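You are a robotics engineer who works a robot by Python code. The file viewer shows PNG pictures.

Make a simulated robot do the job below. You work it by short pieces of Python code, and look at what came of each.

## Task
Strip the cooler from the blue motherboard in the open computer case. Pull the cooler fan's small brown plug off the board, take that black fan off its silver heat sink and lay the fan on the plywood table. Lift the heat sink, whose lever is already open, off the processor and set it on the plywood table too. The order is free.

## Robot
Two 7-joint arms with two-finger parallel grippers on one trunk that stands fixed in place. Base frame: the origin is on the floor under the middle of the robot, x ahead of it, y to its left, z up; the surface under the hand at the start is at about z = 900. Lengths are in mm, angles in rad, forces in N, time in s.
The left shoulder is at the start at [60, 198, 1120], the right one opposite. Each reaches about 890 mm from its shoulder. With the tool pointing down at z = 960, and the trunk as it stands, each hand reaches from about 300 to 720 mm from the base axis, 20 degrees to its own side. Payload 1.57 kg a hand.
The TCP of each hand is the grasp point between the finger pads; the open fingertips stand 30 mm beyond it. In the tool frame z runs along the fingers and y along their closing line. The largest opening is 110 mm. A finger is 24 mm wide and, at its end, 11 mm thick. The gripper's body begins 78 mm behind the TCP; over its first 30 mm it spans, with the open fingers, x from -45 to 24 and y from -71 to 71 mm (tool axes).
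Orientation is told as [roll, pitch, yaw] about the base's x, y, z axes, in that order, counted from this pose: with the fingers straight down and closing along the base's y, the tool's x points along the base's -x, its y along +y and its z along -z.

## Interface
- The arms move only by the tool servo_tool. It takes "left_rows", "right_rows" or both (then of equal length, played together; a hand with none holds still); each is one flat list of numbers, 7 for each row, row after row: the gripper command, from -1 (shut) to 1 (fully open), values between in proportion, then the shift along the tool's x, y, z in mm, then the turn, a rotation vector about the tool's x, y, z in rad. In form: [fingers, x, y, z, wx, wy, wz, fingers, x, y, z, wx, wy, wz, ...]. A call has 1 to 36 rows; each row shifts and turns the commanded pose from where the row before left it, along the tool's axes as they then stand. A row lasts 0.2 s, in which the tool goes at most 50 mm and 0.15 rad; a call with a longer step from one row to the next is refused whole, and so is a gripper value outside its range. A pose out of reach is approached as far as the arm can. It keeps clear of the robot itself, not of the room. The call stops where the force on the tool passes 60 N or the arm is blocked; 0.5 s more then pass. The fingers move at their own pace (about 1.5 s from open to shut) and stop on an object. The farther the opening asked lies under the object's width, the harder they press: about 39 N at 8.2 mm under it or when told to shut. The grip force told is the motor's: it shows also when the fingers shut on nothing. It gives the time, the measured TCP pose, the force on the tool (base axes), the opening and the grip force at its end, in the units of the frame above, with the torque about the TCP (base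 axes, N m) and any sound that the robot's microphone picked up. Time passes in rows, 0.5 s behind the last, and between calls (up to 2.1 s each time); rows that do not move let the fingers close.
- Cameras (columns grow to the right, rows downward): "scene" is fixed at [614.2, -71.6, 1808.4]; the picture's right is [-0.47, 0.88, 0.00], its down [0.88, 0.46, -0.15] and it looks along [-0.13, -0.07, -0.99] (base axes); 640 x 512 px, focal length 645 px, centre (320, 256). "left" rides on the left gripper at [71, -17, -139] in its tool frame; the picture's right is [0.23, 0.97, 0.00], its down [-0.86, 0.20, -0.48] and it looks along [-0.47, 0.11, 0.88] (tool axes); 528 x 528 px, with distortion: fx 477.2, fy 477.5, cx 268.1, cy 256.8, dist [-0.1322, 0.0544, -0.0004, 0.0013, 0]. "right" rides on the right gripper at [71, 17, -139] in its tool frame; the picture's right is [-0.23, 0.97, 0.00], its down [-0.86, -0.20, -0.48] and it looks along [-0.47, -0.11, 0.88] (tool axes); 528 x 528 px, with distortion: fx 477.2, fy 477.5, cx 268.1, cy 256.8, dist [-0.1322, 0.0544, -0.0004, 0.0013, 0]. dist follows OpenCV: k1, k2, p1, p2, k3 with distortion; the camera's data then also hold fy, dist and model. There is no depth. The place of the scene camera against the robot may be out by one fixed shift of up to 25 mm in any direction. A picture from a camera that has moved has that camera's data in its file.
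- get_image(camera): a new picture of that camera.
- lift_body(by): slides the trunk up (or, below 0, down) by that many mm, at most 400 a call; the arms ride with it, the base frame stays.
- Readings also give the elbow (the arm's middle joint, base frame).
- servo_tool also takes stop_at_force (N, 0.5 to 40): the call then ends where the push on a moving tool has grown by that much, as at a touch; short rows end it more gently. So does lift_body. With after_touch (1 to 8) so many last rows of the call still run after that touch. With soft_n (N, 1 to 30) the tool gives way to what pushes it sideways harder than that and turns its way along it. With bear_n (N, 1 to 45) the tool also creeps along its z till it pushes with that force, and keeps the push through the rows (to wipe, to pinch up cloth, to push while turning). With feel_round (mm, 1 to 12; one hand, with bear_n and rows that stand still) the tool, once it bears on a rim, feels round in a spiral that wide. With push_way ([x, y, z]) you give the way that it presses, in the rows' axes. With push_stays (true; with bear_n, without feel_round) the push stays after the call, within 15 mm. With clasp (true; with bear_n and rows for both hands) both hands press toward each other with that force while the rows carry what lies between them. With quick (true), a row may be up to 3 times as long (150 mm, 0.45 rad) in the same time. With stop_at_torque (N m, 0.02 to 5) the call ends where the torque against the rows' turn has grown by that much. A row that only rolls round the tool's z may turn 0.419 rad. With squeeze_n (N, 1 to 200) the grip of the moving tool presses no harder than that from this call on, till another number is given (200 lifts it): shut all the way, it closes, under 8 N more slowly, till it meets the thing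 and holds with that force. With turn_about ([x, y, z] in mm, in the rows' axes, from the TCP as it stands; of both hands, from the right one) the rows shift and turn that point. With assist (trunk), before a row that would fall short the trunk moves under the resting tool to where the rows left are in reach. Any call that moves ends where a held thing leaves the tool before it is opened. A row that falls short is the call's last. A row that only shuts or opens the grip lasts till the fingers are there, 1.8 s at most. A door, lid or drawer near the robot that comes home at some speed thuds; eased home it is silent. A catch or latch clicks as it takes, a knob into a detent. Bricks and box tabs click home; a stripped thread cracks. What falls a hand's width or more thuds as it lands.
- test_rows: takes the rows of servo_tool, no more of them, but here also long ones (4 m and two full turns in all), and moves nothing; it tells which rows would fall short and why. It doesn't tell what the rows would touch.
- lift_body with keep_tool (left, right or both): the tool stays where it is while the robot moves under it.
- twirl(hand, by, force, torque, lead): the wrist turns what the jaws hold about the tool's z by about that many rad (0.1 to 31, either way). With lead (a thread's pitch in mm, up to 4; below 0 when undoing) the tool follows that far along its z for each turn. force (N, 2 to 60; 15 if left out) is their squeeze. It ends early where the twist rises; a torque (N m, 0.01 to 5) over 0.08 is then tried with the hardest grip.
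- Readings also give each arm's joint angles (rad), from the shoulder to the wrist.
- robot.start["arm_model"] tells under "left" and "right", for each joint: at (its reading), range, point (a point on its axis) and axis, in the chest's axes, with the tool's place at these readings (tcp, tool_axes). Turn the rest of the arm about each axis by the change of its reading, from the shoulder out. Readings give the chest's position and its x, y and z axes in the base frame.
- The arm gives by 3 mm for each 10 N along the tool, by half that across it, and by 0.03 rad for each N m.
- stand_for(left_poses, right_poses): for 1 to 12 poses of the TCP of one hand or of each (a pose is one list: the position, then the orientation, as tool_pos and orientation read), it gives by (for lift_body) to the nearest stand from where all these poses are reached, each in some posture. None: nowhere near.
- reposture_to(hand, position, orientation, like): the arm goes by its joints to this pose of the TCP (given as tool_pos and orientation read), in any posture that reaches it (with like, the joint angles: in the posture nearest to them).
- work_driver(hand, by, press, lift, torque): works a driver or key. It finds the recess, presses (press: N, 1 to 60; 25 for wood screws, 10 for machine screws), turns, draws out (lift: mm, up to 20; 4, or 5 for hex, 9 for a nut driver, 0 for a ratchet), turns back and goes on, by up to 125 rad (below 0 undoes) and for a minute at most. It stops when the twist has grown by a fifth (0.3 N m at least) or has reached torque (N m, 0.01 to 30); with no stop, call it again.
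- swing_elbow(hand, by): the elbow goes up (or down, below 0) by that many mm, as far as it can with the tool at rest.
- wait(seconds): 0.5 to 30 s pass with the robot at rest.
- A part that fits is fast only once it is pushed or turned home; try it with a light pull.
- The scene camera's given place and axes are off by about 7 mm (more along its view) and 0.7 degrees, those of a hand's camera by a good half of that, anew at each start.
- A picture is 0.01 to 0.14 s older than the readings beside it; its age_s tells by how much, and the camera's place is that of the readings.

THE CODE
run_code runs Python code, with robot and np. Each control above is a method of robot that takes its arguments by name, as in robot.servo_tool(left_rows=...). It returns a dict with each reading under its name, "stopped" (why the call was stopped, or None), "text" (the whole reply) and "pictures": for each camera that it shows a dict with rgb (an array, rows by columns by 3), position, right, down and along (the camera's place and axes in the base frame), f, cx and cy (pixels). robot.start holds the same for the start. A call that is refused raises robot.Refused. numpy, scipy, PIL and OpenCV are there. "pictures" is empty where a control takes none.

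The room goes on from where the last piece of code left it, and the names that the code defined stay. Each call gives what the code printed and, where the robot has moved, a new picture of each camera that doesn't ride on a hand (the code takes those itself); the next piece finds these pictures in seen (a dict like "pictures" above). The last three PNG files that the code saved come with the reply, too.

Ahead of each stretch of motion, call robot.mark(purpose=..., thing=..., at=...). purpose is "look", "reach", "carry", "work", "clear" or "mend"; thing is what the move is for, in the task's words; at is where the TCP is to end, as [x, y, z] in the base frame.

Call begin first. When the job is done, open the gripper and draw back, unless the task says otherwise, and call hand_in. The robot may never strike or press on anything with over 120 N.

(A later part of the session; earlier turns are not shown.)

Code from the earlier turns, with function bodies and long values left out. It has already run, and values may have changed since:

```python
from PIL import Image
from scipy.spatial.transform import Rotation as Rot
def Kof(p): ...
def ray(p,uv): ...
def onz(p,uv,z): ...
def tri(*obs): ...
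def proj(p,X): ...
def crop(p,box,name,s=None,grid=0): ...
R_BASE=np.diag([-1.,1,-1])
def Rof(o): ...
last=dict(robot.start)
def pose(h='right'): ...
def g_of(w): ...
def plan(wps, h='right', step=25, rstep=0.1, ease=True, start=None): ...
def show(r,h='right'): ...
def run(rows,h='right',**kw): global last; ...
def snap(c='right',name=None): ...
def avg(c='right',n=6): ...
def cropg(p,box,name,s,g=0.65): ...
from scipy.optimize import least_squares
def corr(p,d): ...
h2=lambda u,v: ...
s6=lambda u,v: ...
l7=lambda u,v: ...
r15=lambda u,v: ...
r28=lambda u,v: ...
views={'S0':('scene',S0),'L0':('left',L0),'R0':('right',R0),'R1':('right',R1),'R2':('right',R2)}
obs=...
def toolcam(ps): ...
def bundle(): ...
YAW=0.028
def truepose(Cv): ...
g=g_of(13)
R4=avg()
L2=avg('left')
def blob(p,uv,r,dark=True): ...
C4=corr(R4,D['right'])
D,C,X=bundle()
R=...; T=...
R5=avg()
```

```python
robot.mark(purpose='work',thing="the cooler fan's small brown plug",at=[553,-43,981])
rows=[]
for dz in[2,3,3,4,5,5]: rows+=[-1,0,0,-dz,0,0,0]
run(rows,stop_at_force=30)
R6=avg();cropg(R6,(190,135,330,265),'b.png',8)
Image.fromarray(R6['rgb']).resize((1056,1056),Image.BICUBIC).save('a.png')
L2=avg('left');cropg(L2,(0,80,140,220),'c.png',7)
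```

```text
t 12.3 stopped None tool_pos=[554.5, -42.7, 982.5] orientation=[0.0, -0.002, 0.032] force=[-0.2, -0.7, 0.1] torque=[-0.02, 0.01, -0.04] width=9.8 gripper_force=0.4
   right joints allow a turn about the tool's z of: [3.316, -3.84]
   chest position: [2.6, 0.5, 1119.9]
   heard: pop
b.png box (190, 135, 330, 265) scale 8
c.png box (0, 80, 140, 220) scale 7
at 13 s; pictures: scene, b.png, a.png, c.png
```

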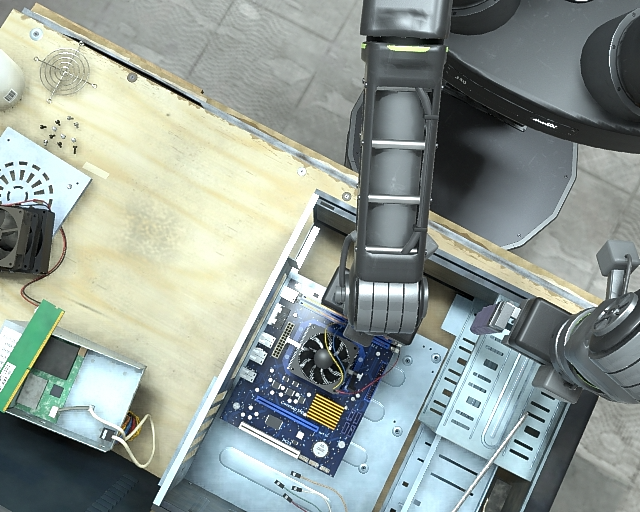

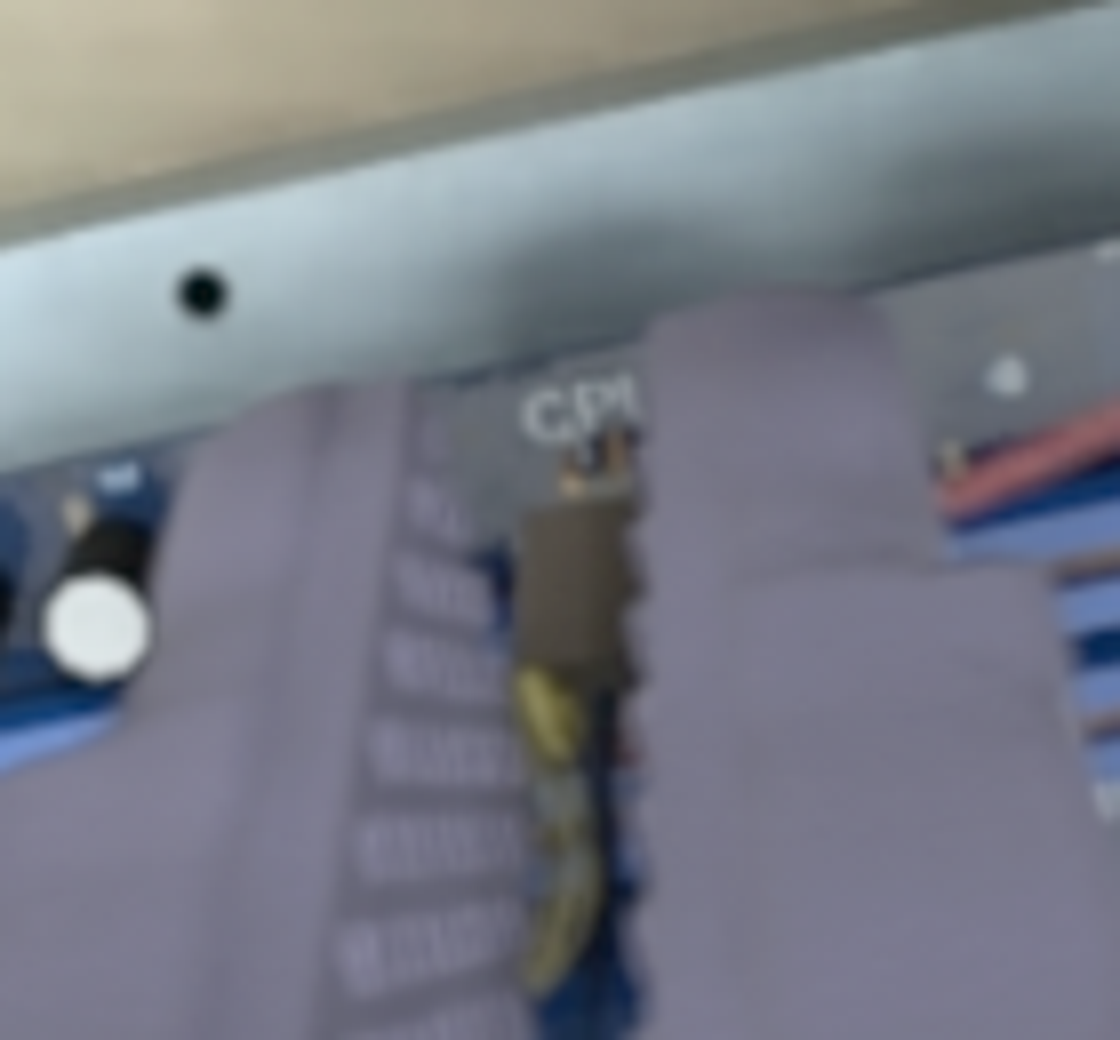

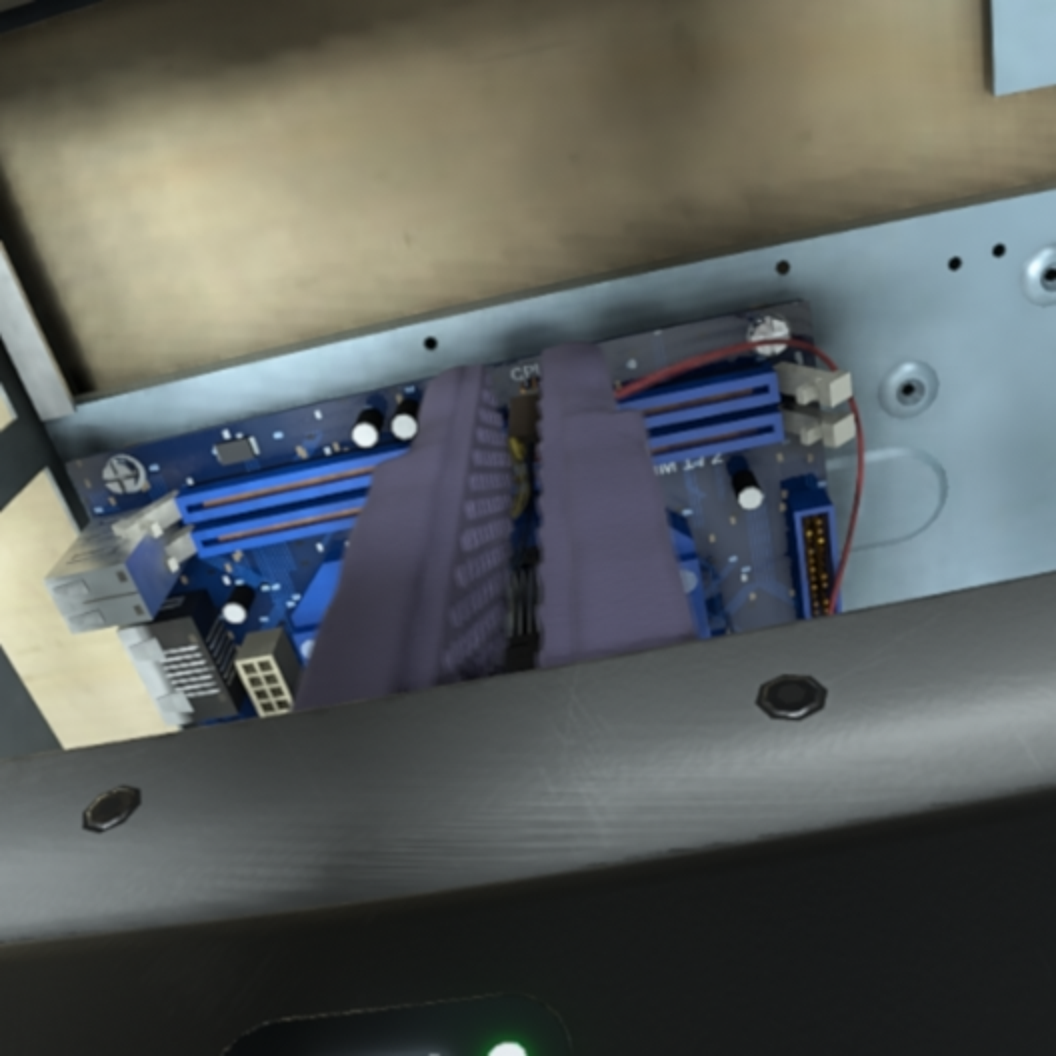

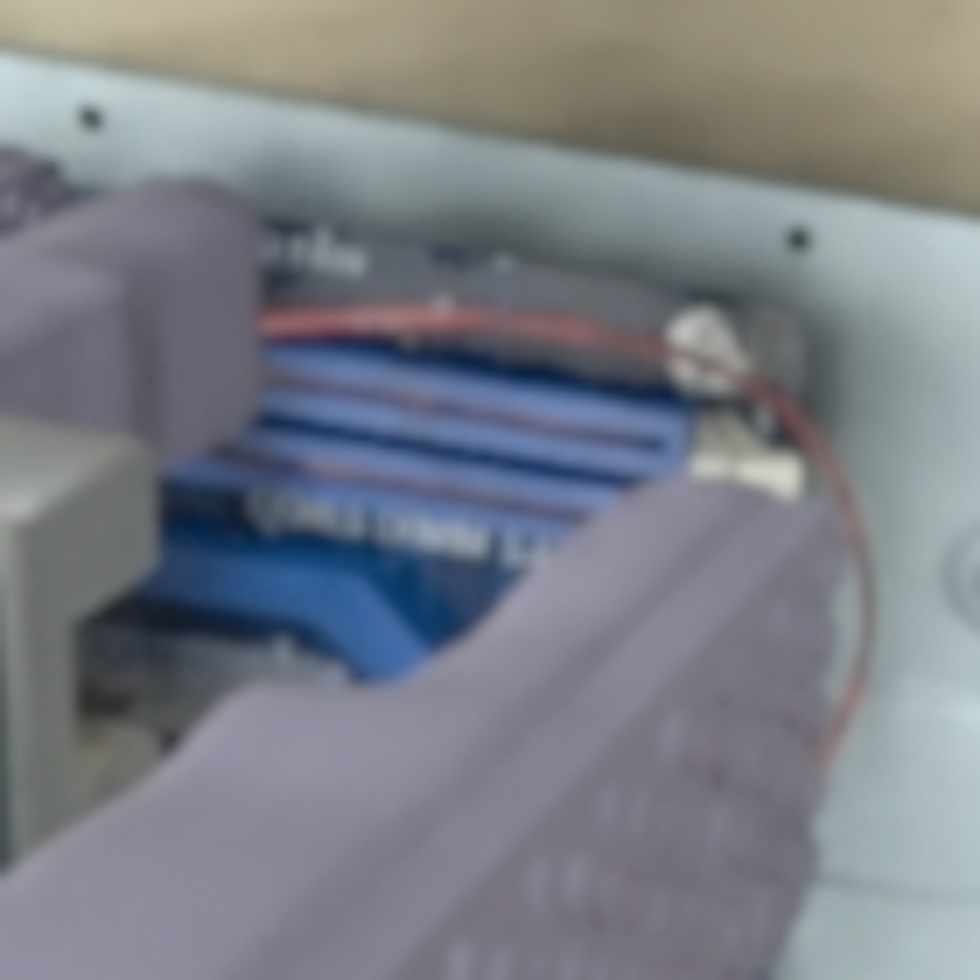

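```python
r=robot.get_image(camera='right');print(r['text'])
R7=avg();cropg(R7,(190,135,330,265),'b.png',8)
S1=avg('scene');crop(S1,(270,290,420,420),'a.png',8)
```

```text
taken
b.png box (190, 135, 330, 265) scale 8
a.png box (270, 290, 420, 420) scale 8
at 13 s; pictures: b.png, a.png
```

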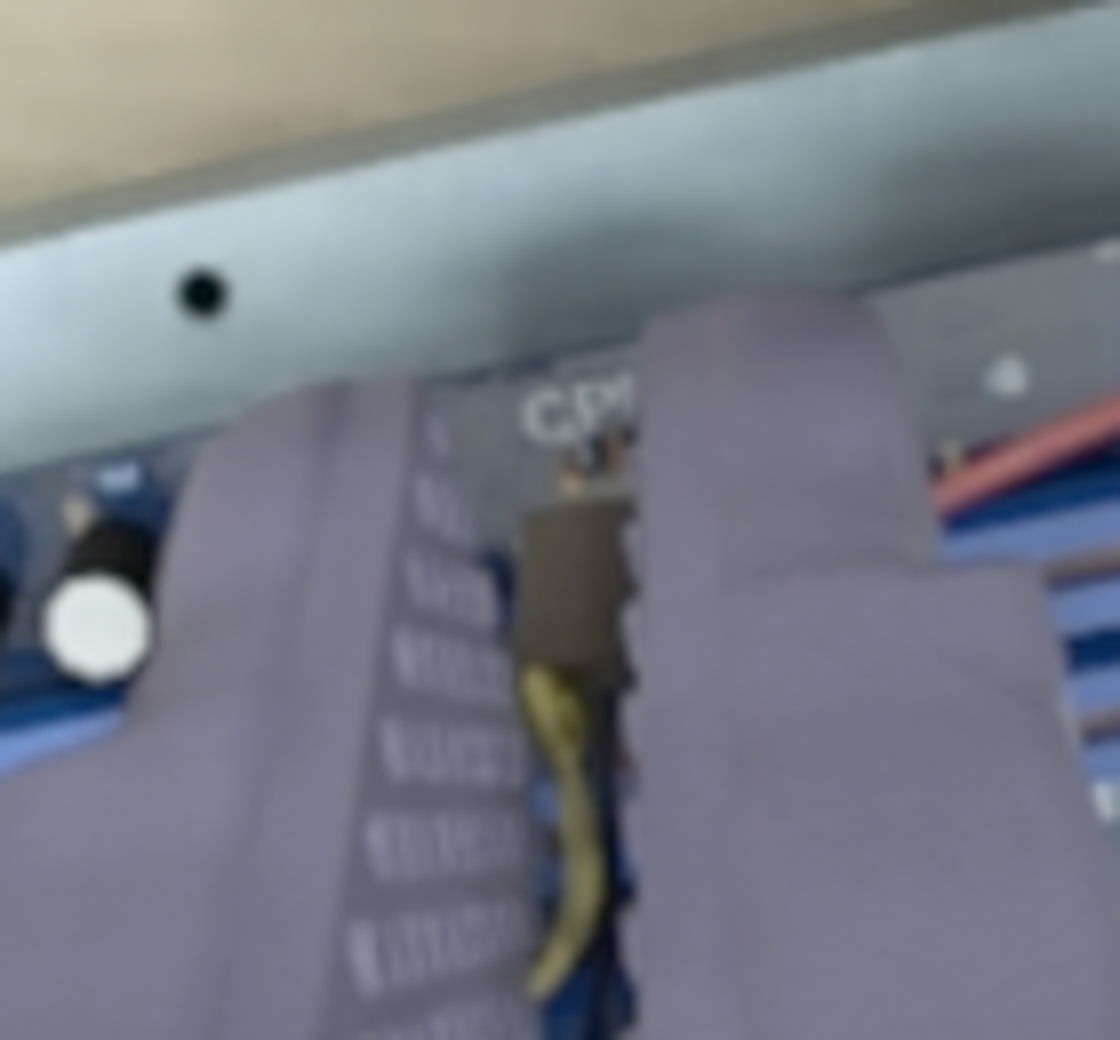

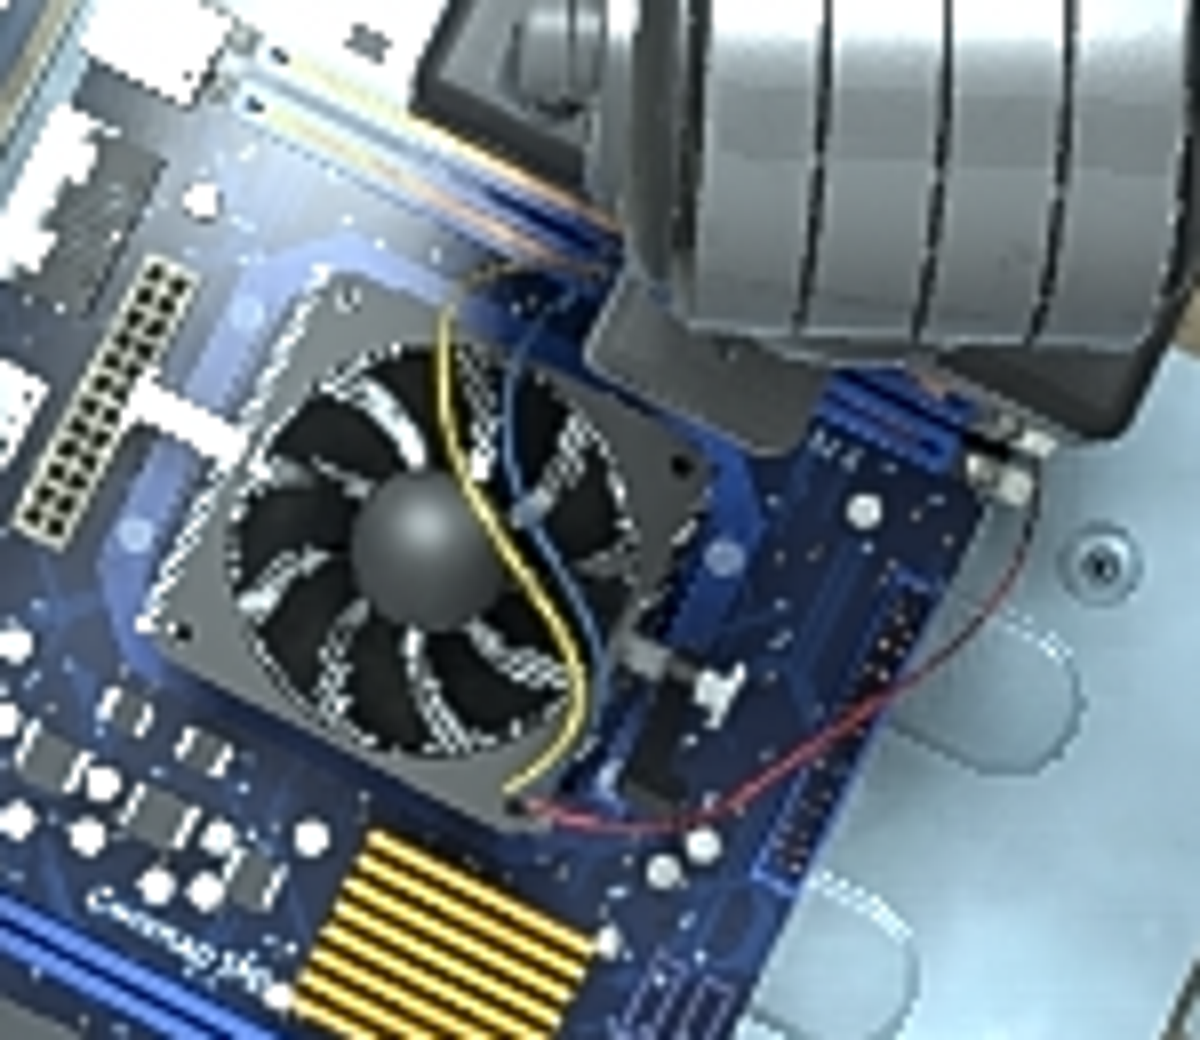

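```python
CS=C['S0'];C1=C['R1']
print('lever tip',tri((CS,s6(668,662)),(C1,r15(737,897))))
print('lever base',tri((CS,s6(690,565)),(C1,r15(655,660))))
print('clip end',tri((CS,s6(720,580)),(C1,r15(692,640))))
print('clip -y',tri((CS,s6(283,358)),(C1,h2(568,548))))
print('sink c1',tri((CS,s6(420,262)),(C1,r15(72,620))))
print('sink c2',tri((CS,s6(718,410)),(C1,r15(568,510))))
print('sink c4',tri((CS,s6(286,528)),(C1,r15(160,978))))
print('wire root',tri((CS,s6(562,656)),(C1,r15(592,935))))
for uv in [(95,648),(575,540)]: print('fan corner',onz(C1,r15(*uv),972.5).round(1))
for uv in [(436,260),(713,398),(574,688),(291,543)]: print('fan corner s',onz(CS,s6(*uv),972.5).round(1))
Y2=YAW-np.pi/2
def tilt(a,yaw=Y2): return tuple((Rot.from_euler('y',-a)*Rot.from_euler('z',yaw)).as_euler('xyz'))
for a in (0,0.2,0.3,0.4):
    print(a,robot.test_rows(right_rows=plan([((555,-20,1040),(0,0,0),20),((633,-64,1060),tilt(0),90),((633,-64,992),tilt(0),90),((633,-64,1040),tilt(0),70),((570,-75,1130),tilt(0),70),((560,-85,1270),tilt(a),70),((560,-290,1270),tilt(a),70),((560,-290,1100),tilt(0),70),((520,-350,935),tilt(0),70)],step=70,rstep=.5,ease=False))['text'])
```

```text
lever tip (array([652.1, -14.7, 986.8]), [0.7, 0.7])
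lever base (array([632.2, -16.5, 950.6]), [0.5, 0.5])
clip end (array([632.1,  -9.3, 946.8]), [0.0, 0.0])
clip -y (array([ 635.2, -119.6,  946.4]), [0.3, 0.3])
sink c1 (array([ 601.8, -101.7,  958.2]), [0.3, 0.3])
sink c2 (array([599.3, -28.3, 960.2]), [0.3, 0.3])
sink c4 (array([ 667.5, -100.2,  957.9]), [0.0, 0.0])
wire root (array([662.2, -34.3, 975.5]), [0.3, 0.3])
fan corner [599.6 -98.5 972.5]
fan corner [598.  -30.4 972.5]
fan corner s [600.  -98.6 972.5]
fan corner s [597.7 -30.9 972.5]
fan corner s [667.1 -28.3 972.5]
fan corner s [669.  -97.3 972.5]
0 right hand would fall short: row 5, 8, 9, 10, 11, 12, 13, 14, 15, 16, 17, 18 (row 5: joint 6 at its end (1 is at the shoulder); short by 14.0 mm and 0.227 rad; another posture of the arm reaches the last pose; with assist the robot looks for a place from which the rows are in reach)
0.2 right hand would fall short: row 5, 8, 9, 10, 11, 12, 13, 14, 15, 16, 17 (row 5: joint 6 at its end (1 is at the shoulder); short by 14.0 mm and 0.227 rad; another posture of the arm reaches the last pose; with assist the robot looks for a place from which the rows are in reach)
0.3 right hand would fall short: row 5, 8, 9, 10, 11, 12, 13, 14, 15, 16 (row 5: joint 6 at its end (1 is at the shoulder); short by 14.0 mm and 0.227 rad; another posture of the arm reaches the last pose; with assist the robot looks for a place from which the rows are in reach)
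0.4 right hand would fall short: row 5, 8, 9 (row 5: joint 6 at its end (1 is at the shoulder); short by 14.0 mm and 0.227 rad; another posture of the arm reaches the last pose; with assist the robot looks for a place from which the rows are in reach)
at 13 s; pictures: scene
```

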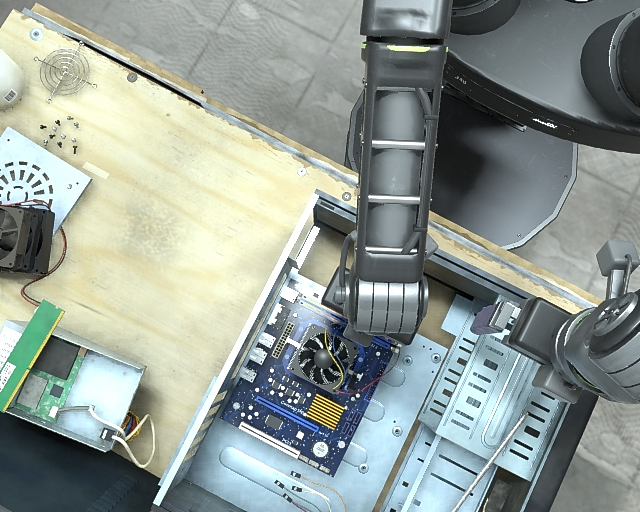

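```python
print(last['right_joint angles'],last['right_elbow'])
for yaw in (Y2,YAW,YAW+np.pi/2):
  for z in (1060,1030):
    print(round(yaw,2),z,robot.test_rows(right_rows=plan([((555,-20,z),(0,0,0),20),((633,-64,z),tilt(0,yaw),90),((633,-64,992),tilt(0,yaw),90),((633,-64,970),tilt(0,yaw),90),((633,-64,1020),tilt(0,yaw),70),((633,-64,1060),tilt(0,yaw),70)],step=40,rstep=.14,ease=False))['text'])
for z in (970,992,1030,1060,1100):
    print(z,robot.stand_for(right_poses=[[633,-64,z,0,0,Y2]])['text'])
AM=robot.start['arm_model']['right']
def fk(q):
    R=np.eye(3);t=np.zeros(3);pts=[]
    for i in range(7):
        a=np.array(AM['axis'][i]);p=np.array(AM['point'][i]);pts.append(R@p+t)
        Ri=Rot.from_rotvec(a*(q[i]-AM['at'][i])).as_matrix()
        t=R@(p-Ri@p)+t;R=R@Ri
    c=np.array(last['chest position'])
    return R@np.array(AM['tcp'])+t+c,R@np.array(AM['tool_axes']).T,np.array(pts)+c
lo,hi=np.array(AM['range']).T
def ik(p,o,q0):
    def f(q):
        T,R,_=fk(q);return np.r_[T-p,300*Rot.from_matrix(R.T@Rof(o)).as_rotvec(),0.5*(q-q0)]
    s=least_squares(f,np.clip(q0,lo+.006,hi-.006),bounds=(lo+.005,hi-.005));return s.x,np.linalg.norm(s.fun[:6])
q0=np.array(last['right_joint angles']);print(fk(q0)[0])
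for z in (970,992,1030,1060,1100,1150):
    q,e=ik(np.array([633,-64,z]),(0,0,Y2),q0);print(z,q.round(2),round(e,1),fk(q)[2][3].round())
```

```text
[-0.497, 0.724, -0.202, 1.47, -0.225, 1.082, 0.422] [268.0, -172.3, 1351.1]
-1.54 1060 right hand would fall short: row 14, 15 (row 14: joint 6 at its end (1 is at the shoulder); short by 4.0 mm and 0.07 rad; no clear posture reaches the last pose from here; it does with the tool turned by [0.192, -0.175, 0.0] rad about the base axes; with assist the robot looks for a place from which the rows are in reach)
-1.54 1030 right hand would fall short: row 19 (row 19: joint 6 at its end (1 is at the shoulder); short by 16.0 mm and 0.0 rad; no clear posture reaches the last pose from here; it does with the tool turned by [0.192, -0.175, 0.0] rad about the base axes; with assist the robot looks for a place from which the rows are in reach)
0.03 1060 right hand would fall short: row 6 (row 6: joint 6 at its end (1 is at the shoulder); short by 18.0 mm and 0.0 rad; no clear posture reaches the last pose from here; it does with the tool turned by [0.192, -0.175, 0.0] rad about the base axes; with assist the robot looks for a place from which the rows are in reach)
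0.03 1030 right hand would fall short: row 10 (row 10: joint 6 at its end (1 is at the shoulder); short by 16.0 mm and 0.0 rad; no clear posture reaches the last pose from here; it does with the tool turned by [0.192, -0.175, 0.0] rad about the base axes; with assist the robot looks for a place from which the rows are in reach)
1.6 1060 right hand would fall short: row 14, 15 (row 14: joint 6 at its end (1 is at the shoulder); short by 4.0 mm and 0.07 rad; no clear posture reaches the last pose from here; it does with the tool turned by [0.0, -0.262, 0.0] rad about the base axes; with assist the robot looks for a place from which the rows are in reach)
1.6 1030 right hand would fall short: row 19 (row 19: joint 6 at its end (1 is at the shoulder); short by 16.0 mm and 0.0 rad; no clear posture reaches the last pose from here; it does with the tool turned by [0.0, -0.262, 0.0] rad about the base axes; with assist the robot looks for a place from which the rows are in reach)
970 by: 0.0
992 by: 0.0
1030 by: 0.0
1060 by: None
1100 by: None
[553.28905941 -41.58373291 983.38363039]
970 [-0.5   1.01 -0.47  1.04  0.05  1.23  1.75] 0.0 [ 312. -132. 1290.]
992 [-0.51  0.99 -0.46  1.    0.04  1.28  1.75] 0.0 [ 309. -134. 1295.]
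1030 [-0.51  0.96 -0.45  0.93  0.02  1.38  1.76] 0.0 [ 306. -138. 1302.]
1060 [-0.52  0.92 -0.43  0.93 -0.    1.41  1.77] 6.7 [ 298. -142. 1313.]
1100 [-0.56  0.84 -0.46  0.97 -0.    1.41  1.77] 22.1 [ 282. -146. 1332.]
1150 [-0.62  0.76 -0.5   1.01 -0.    1.41  1.77] 43.0 [ 262. -151. 1352.]
at 13 s; pictures: scene
```

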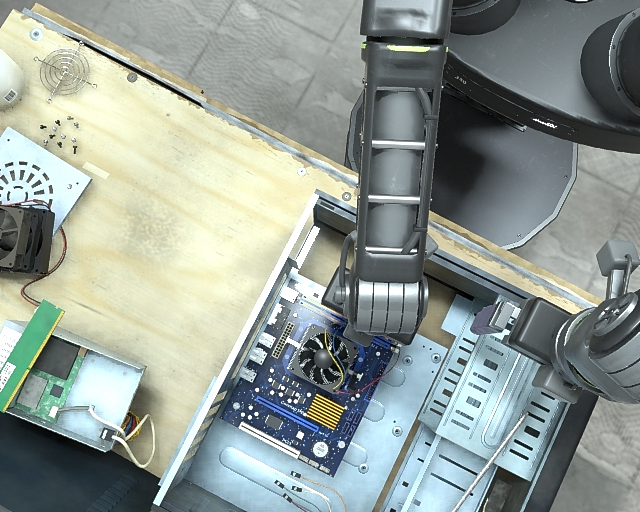

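```python
robot.mark(purpose='carry',thing="the cooler fan's small brown plug",at=[553,-20,961])
run(plan([((553.5,-22,978),(0,0,YAW),0),((553,-20,961),(0,0,YAW),0)],step=8),stop_at_force=5)
robot.mark(purpose='clear',thing="the cooler fan's small brown plug",at=[553,-22,1010])
run([g_of(20),0,0,0,0,0,0]+plan([((552,-22,1010),(0,0,YAW),20)],step=17))
R8=avg();Image.fromarray(R8['rgb']).resize((1056,1056),Image.BICUBIC).save('a.png')
L2=avg('left');cropg(L2,(0,80,140,220),'c.png',7)
```

```text
t 14.6 stopped None tool_pos=[551.7, -19.3, 959.8] orientation=[-0.001, -0.001, 0.03] force=[0.0, -0.5, 1.8] torque=[-0.02, -0.01, 0.02] width=6.9 gripper_force=34.2
   right joints allow a turn about the tool's z of: [3.316, -3.84]
   chest position: [2.6, 0.6, 1119.9]
t 16.7 stopped None tool_pos=[551.7, -23.5, 1009.3] orientation=[-0.002, -0.001, 0.033] force=[-0.2, -0.5, 0.3] torque=[0.04, -0.03, 0.01] width=20.1 gripper_force=0.1
   right joints allow a turn about the tool's z of: [3.142, -3.84]
   chest position: [2.6, 0.6, 1119.8]
c.png box (0, 80, 140, 220) scale 7
at 17 s; pictures: scene, a.png, c.png
```

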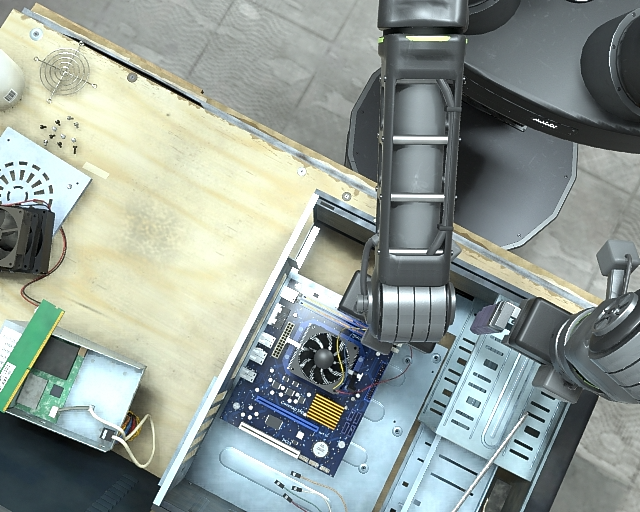

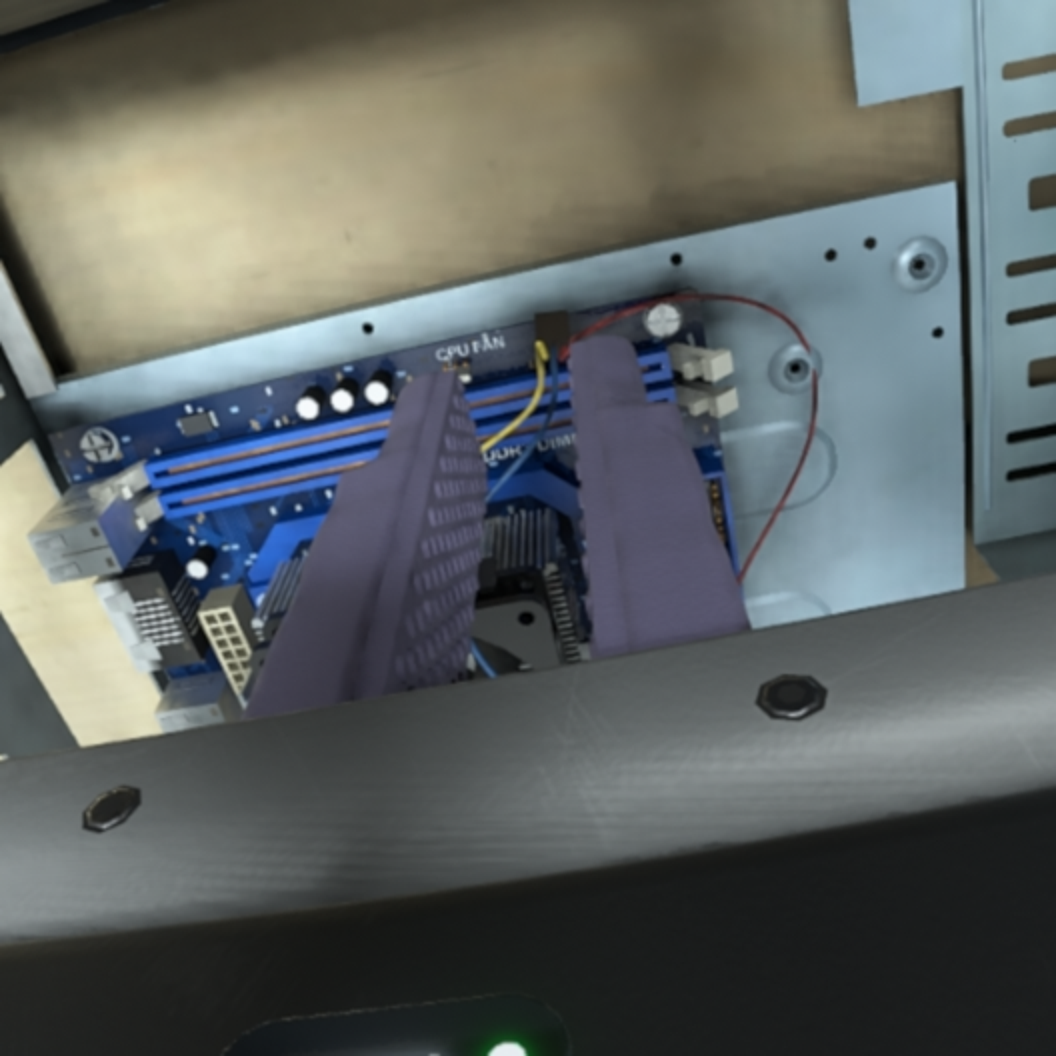

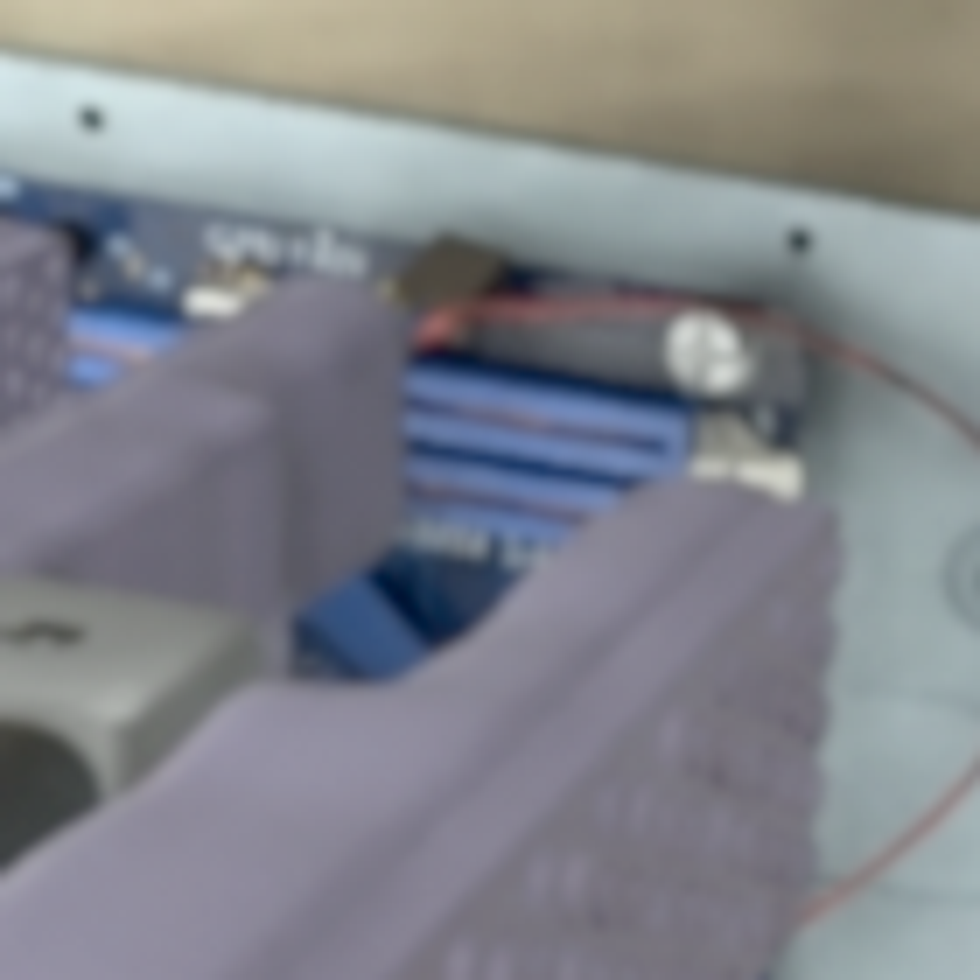

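```python
robot.mark(purpose='reach',thing="the black fan",at=[633,-65,991])
rows=plan([((570,-52,1036),(0,0,YAW),86),((633,-65,1030),(0,0,Y2),86)],step=22,rstep=.14)
print(len(rows)//7,robot.test_rows(right_rows=rows)['text'])
run(rows)
R9=avg();Image.fromarray(R9['rgb']).resize((1056,1056),Image.BICUBIC).save('a.png')
cropg(R9,(140,90,400,330),'b.png',4)
```

```text
16 every row is in reach
t 20.5 stopped None tool_pos=[634.6, -63.5, 1030.5] orientation=[-0.002, -0.001, -1.546] force=[0.4, 0.4, -0.7] torque=[0.02, 0.03, -0.01] width=86.2 gripper_force=0.0
   right joints allow a turn about the tool's z of: [1.396, -4.887]
   chest position: [2.8, 0.6, 1119.8]
b.png box (140, 90, 400, 330) scale 4
at 20 s; pictures: scene, a.png, b.png
```

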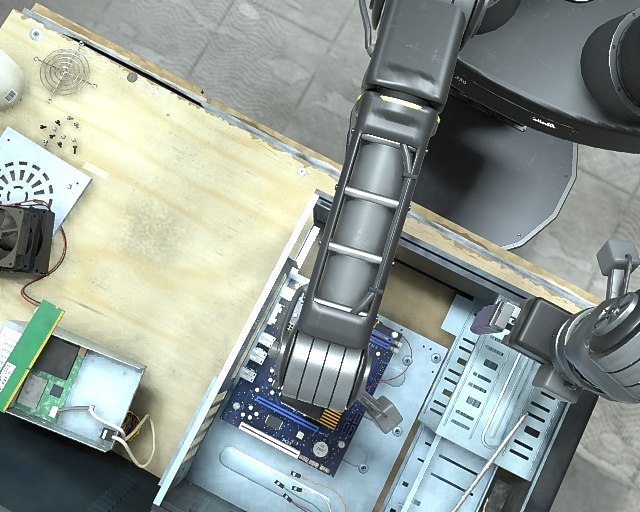

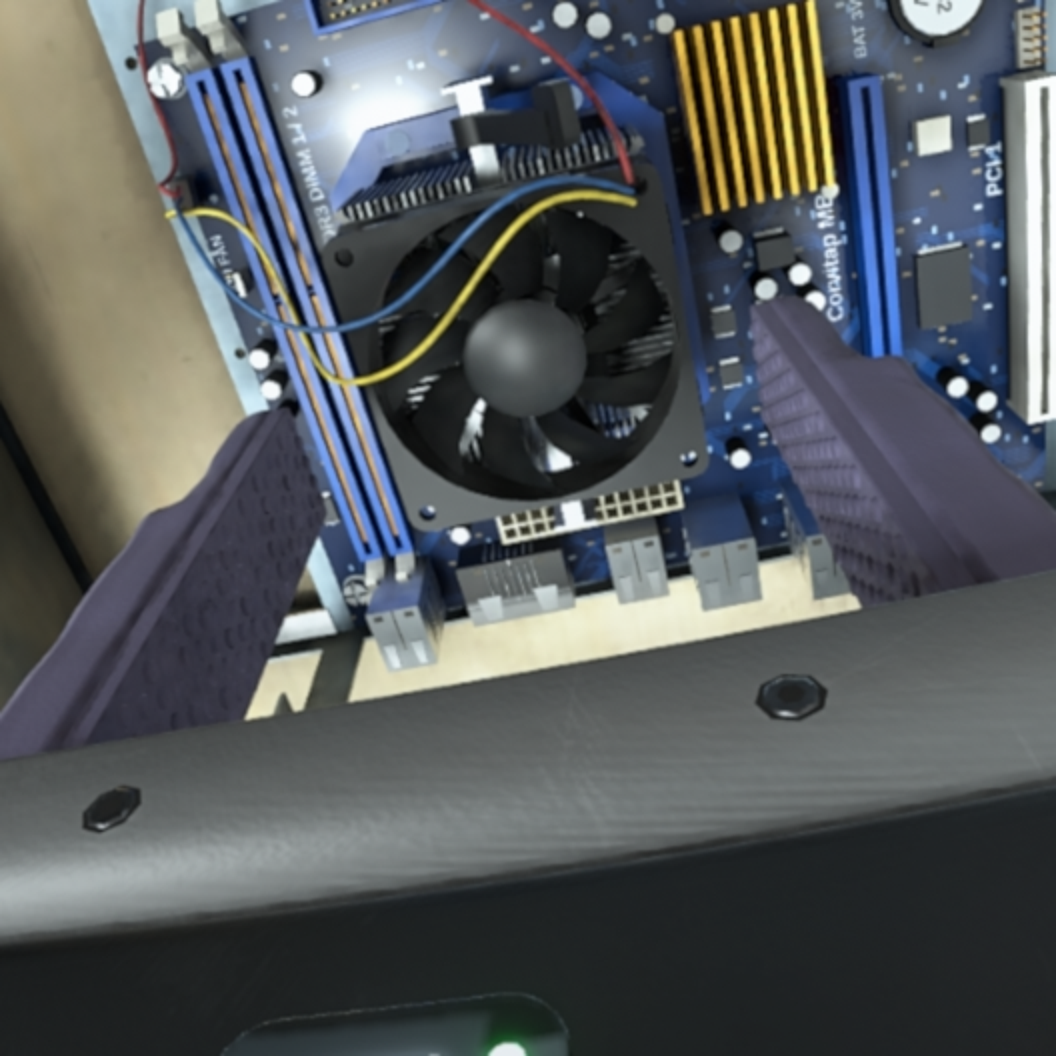

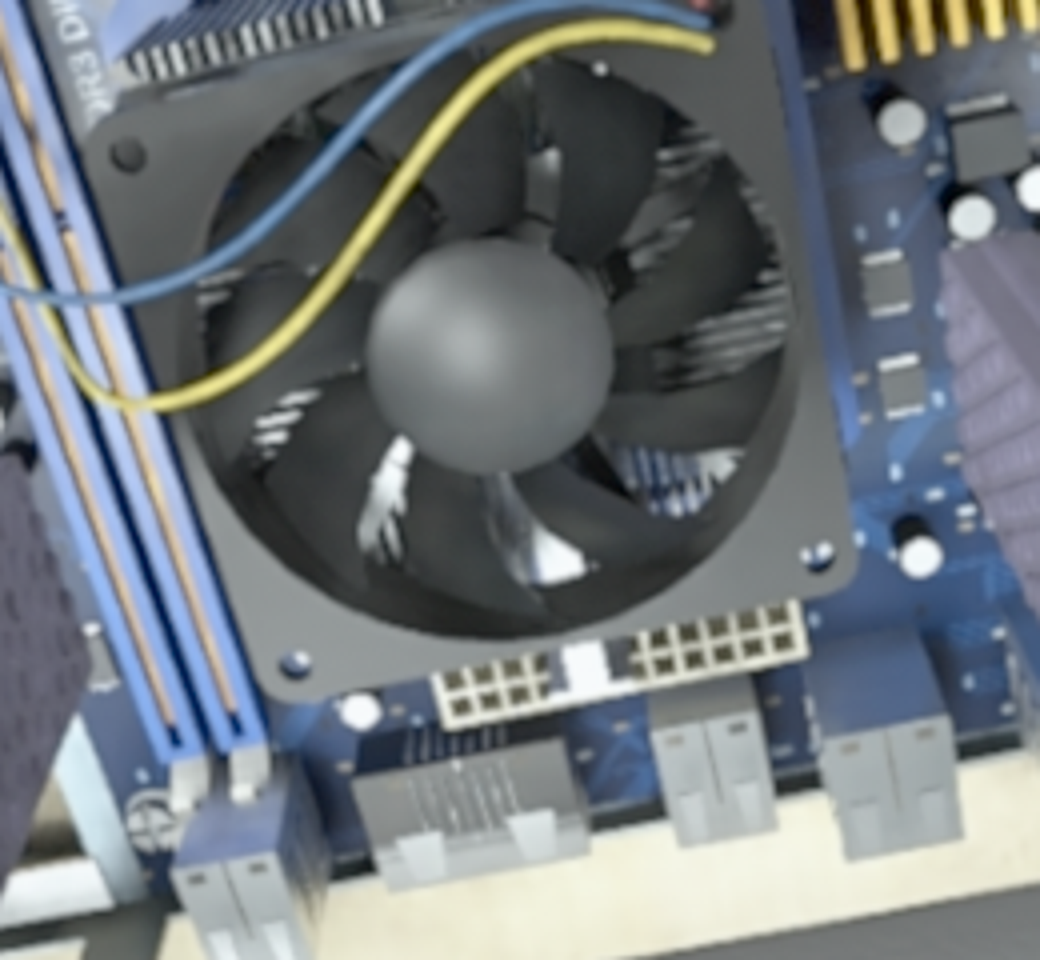

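```python
views['R9']=('right',R9);views['R8']=('right',R8)
r94=lambda u,v:(140+u/4-.5,90+v/4-.5)
for k,uv in {'fanh1':r94(296,665),'fanh2':r94(128,155),'fanh4':r94(817,557),'capA':r94(360,711),'capD':r94(921,556),'hole1':h2(240,353),'hole2':h2(131,63),'cap3':h2(260,358),'capB':h2(304,84),'capC':h2(565,15),'screw':h2(164,78)}.items(): obs[k]['R9']=uv
for k,uv in {'fanh2':h2(526,618),'hole1':h2(368,328),'hole2':h2(676.5,259),'h3':h2(831,255),'h4':h2(870,243),'cap3':h2(377,392),'cap1':h2(308.5,407),'capA':h2(197,569),'screw':h2(663,320)}.items(): obs[k]['R8']=uv
D,C,X=bundle()
T,R=truepose(C['R9']);print(T.round(1),R9['tcp'][0],Rot.from_matrix(R@R_BASE).as_euler('xyz').round(3))
for k in['fanh1','fanh2','fanh4']: print(k,(R.T@(X[k]-T)).round(1))
fc=(X['fanh2']+X['fanh4'])/2;print(fc,(R.T@(fc-T)).round(1))
print('sink c2',tri((C['R1'],r15(568,510)),(C['R9'],r94(127,72)),(C['R8'],h2(551,569))))
cropg(R9,(150,10,350,130),'a.png',6)
cropg(R8,(220,235,320,345),'b.png',9)
```

```text
cost 58.23015409131783 maxres 5.940881741604297 {'scene': array([ -5.927,   1.994, -19.798,  -0.011,  -0.002,  -0.01 ]), 'left': array([ 1.216,  0.831,  1.98 , -0.   ,  0.001,  0.004]), 'right': array([ 1.854,  1.928,  4.255, -0.001, -0.001, -0.003])} [ 0.67601953 -0.04045982]
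hole1 [549.1 -65.5 910. ]
hole2 [547.1  14.5 910. ]
cap3 [560.6 -63.8 926.8]
screw [558.1   8.4 920.2]
so1 [581.   41.7 910.1]
so2 [559.   75.1 910.7]
h3 [553.1  53.  909.4]
h4 [551.8  62.8 909.8]
screw2 [ 562.7 -143.7  918.9]
capA [ 600.2 -127.   927. ]
capB [592.9  -0.7 926.6]
plugtop [556.9 -43.8 932.3]
fanh1 [604.  -95.1 972. ]
fanh2 [602.2 -34.  972.7]
fanh4 [665.  -93.5 972. ]
capC [655.9   0.9 927.6]
capD [ 682.4 -118.7  927.2]
capE [ 694.2 -114.4  927.4]
ts1 [ 409.2 -221.8  897.4]
ts2 [ 410.9 -145.3  897.6]
corner [ 459.8 -168.1 1070.3]
rivet [ 460.2  -88.  1076.4]
cap1 [560.8 -81.8 927. ]
ramA [566.4   5.2 925.6]
[ 634.5  -64.3 1029.9] [ 634.6  -63.5 1030.5] [-0.004 -0.002 -1.549]
fanh1 [-30.1 -31.   58.1]
fanh2 [ 31.1 -31.4  57.3]
fanh4 [-29.8  30.1  57.9]
[633.64516214 -63.76734083 972.36675275] [ 0.7 -0.7 57.6]
sink c2 (array([600.8, -28.1, 957. ]), [0.1, 0.1, 0.1])
a.png box (150, 10, 350, 130) scale 6
b.png box (220, 235, 320, 345) scale 9
at 20 s; pictures: a.png, b.png
```

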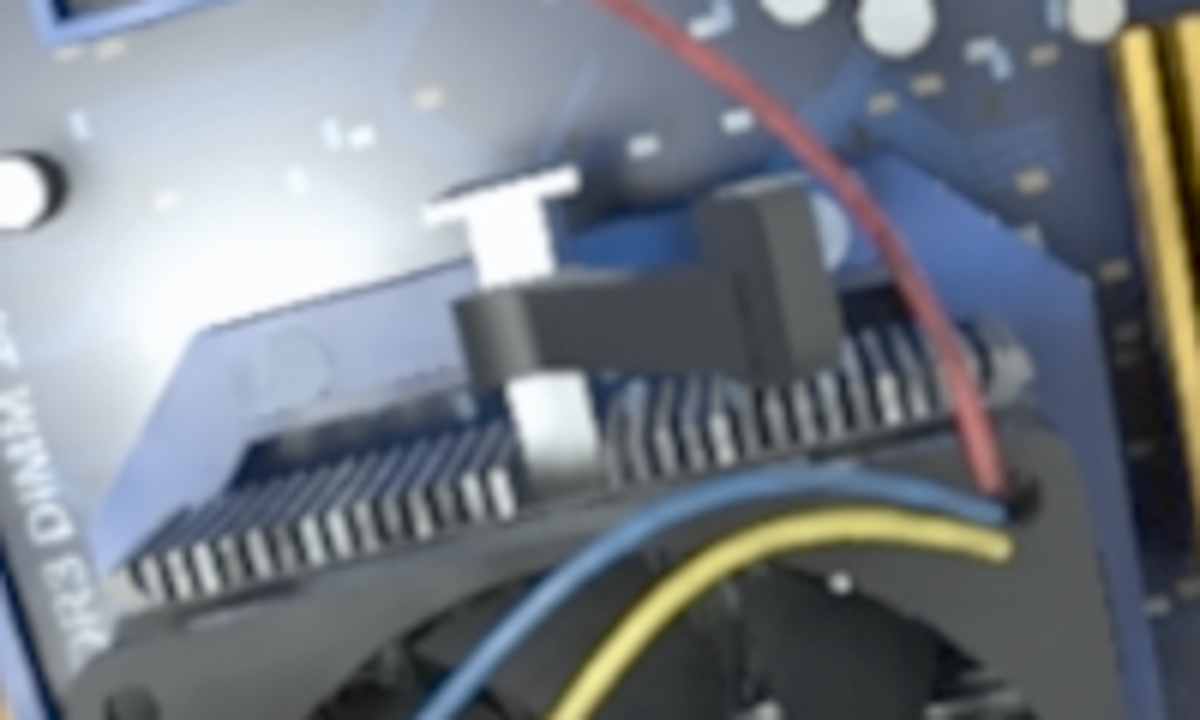

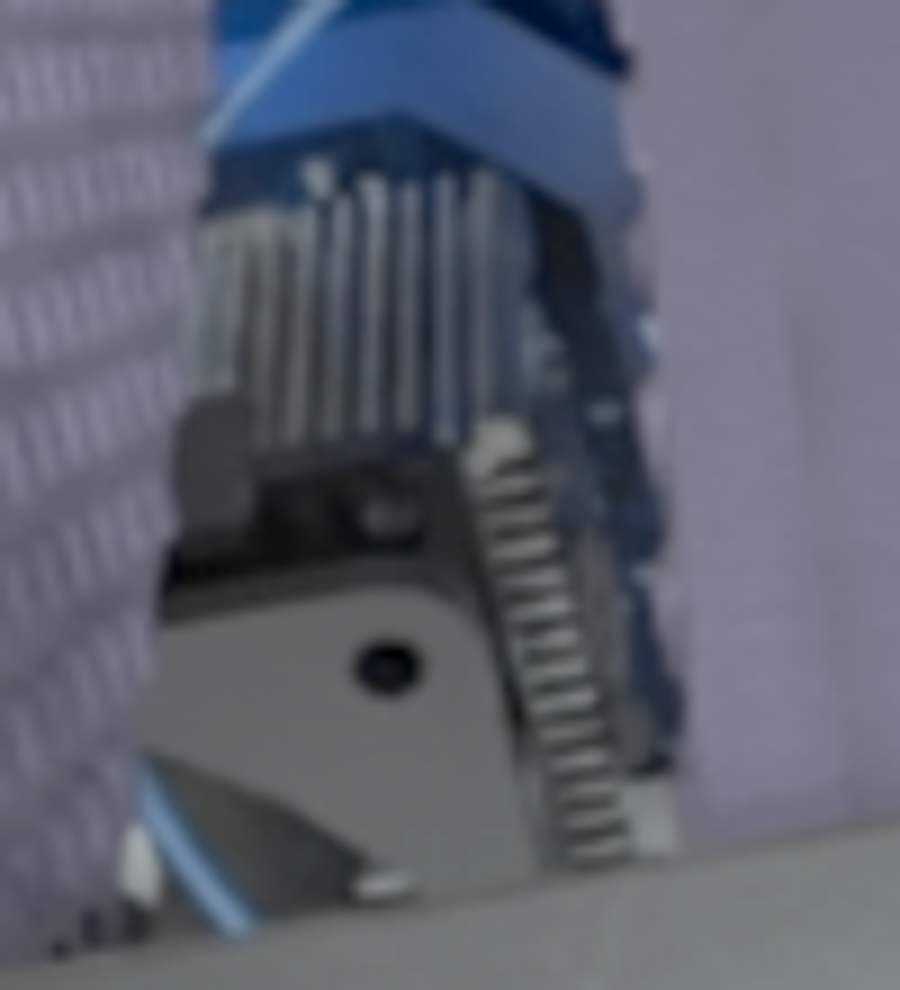

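```python
g=g_of(86)
r=run([g,-1,-0.4,8,0,0,-0.003, g,-1,-0.3,14,0,0,-0.003, g,0,0,11,0,0,0, g,0,0,6.3,0,0,0],stop_at_force=8)
if not r['stopped']:
    run([-1,0,0,0,0,0,0]*2,squeeze_n=200)
R10=avg();Image.fromarray(R10['rgb']).resize((1056,1056),Image.BICUBIC).save('a.png')
L2=avg('left');cropg(L2,(0,80,140,220),'c.png',7)
```

```text
t 22.5 stopped None tool_pos=[634.1, -66.6, 990.0] orientation=[-0.004, -0.001, -1.546] force=[0.4, 0.1, 0.7] torque=[-0.02, 0.03, 0.0] width=86.2 gripper_force=0.0
   right joints allow a turn about the tool's z of: [1.396, -5.061]
   chest position: [2.9, 0.6, 1119.8]
t 23.7 stopped None tool_pos=[634.2, -66.7, 990.4] orientation=[-0.008, -0.001, -1.542] force=[-0.2, 1.5, 0.2] torque=[-0.08, 0.16, 0.0] width=69.0 gripper_force=38.6
   right joints allow a turn about the tool's z of: [1.396, -5.061]
   chest position: [3.0, 0.7, 1119.8]
c.png box (0, 80, 140, 220) scale 7
at 24 s; pictures: scene, a.png, c.png
```

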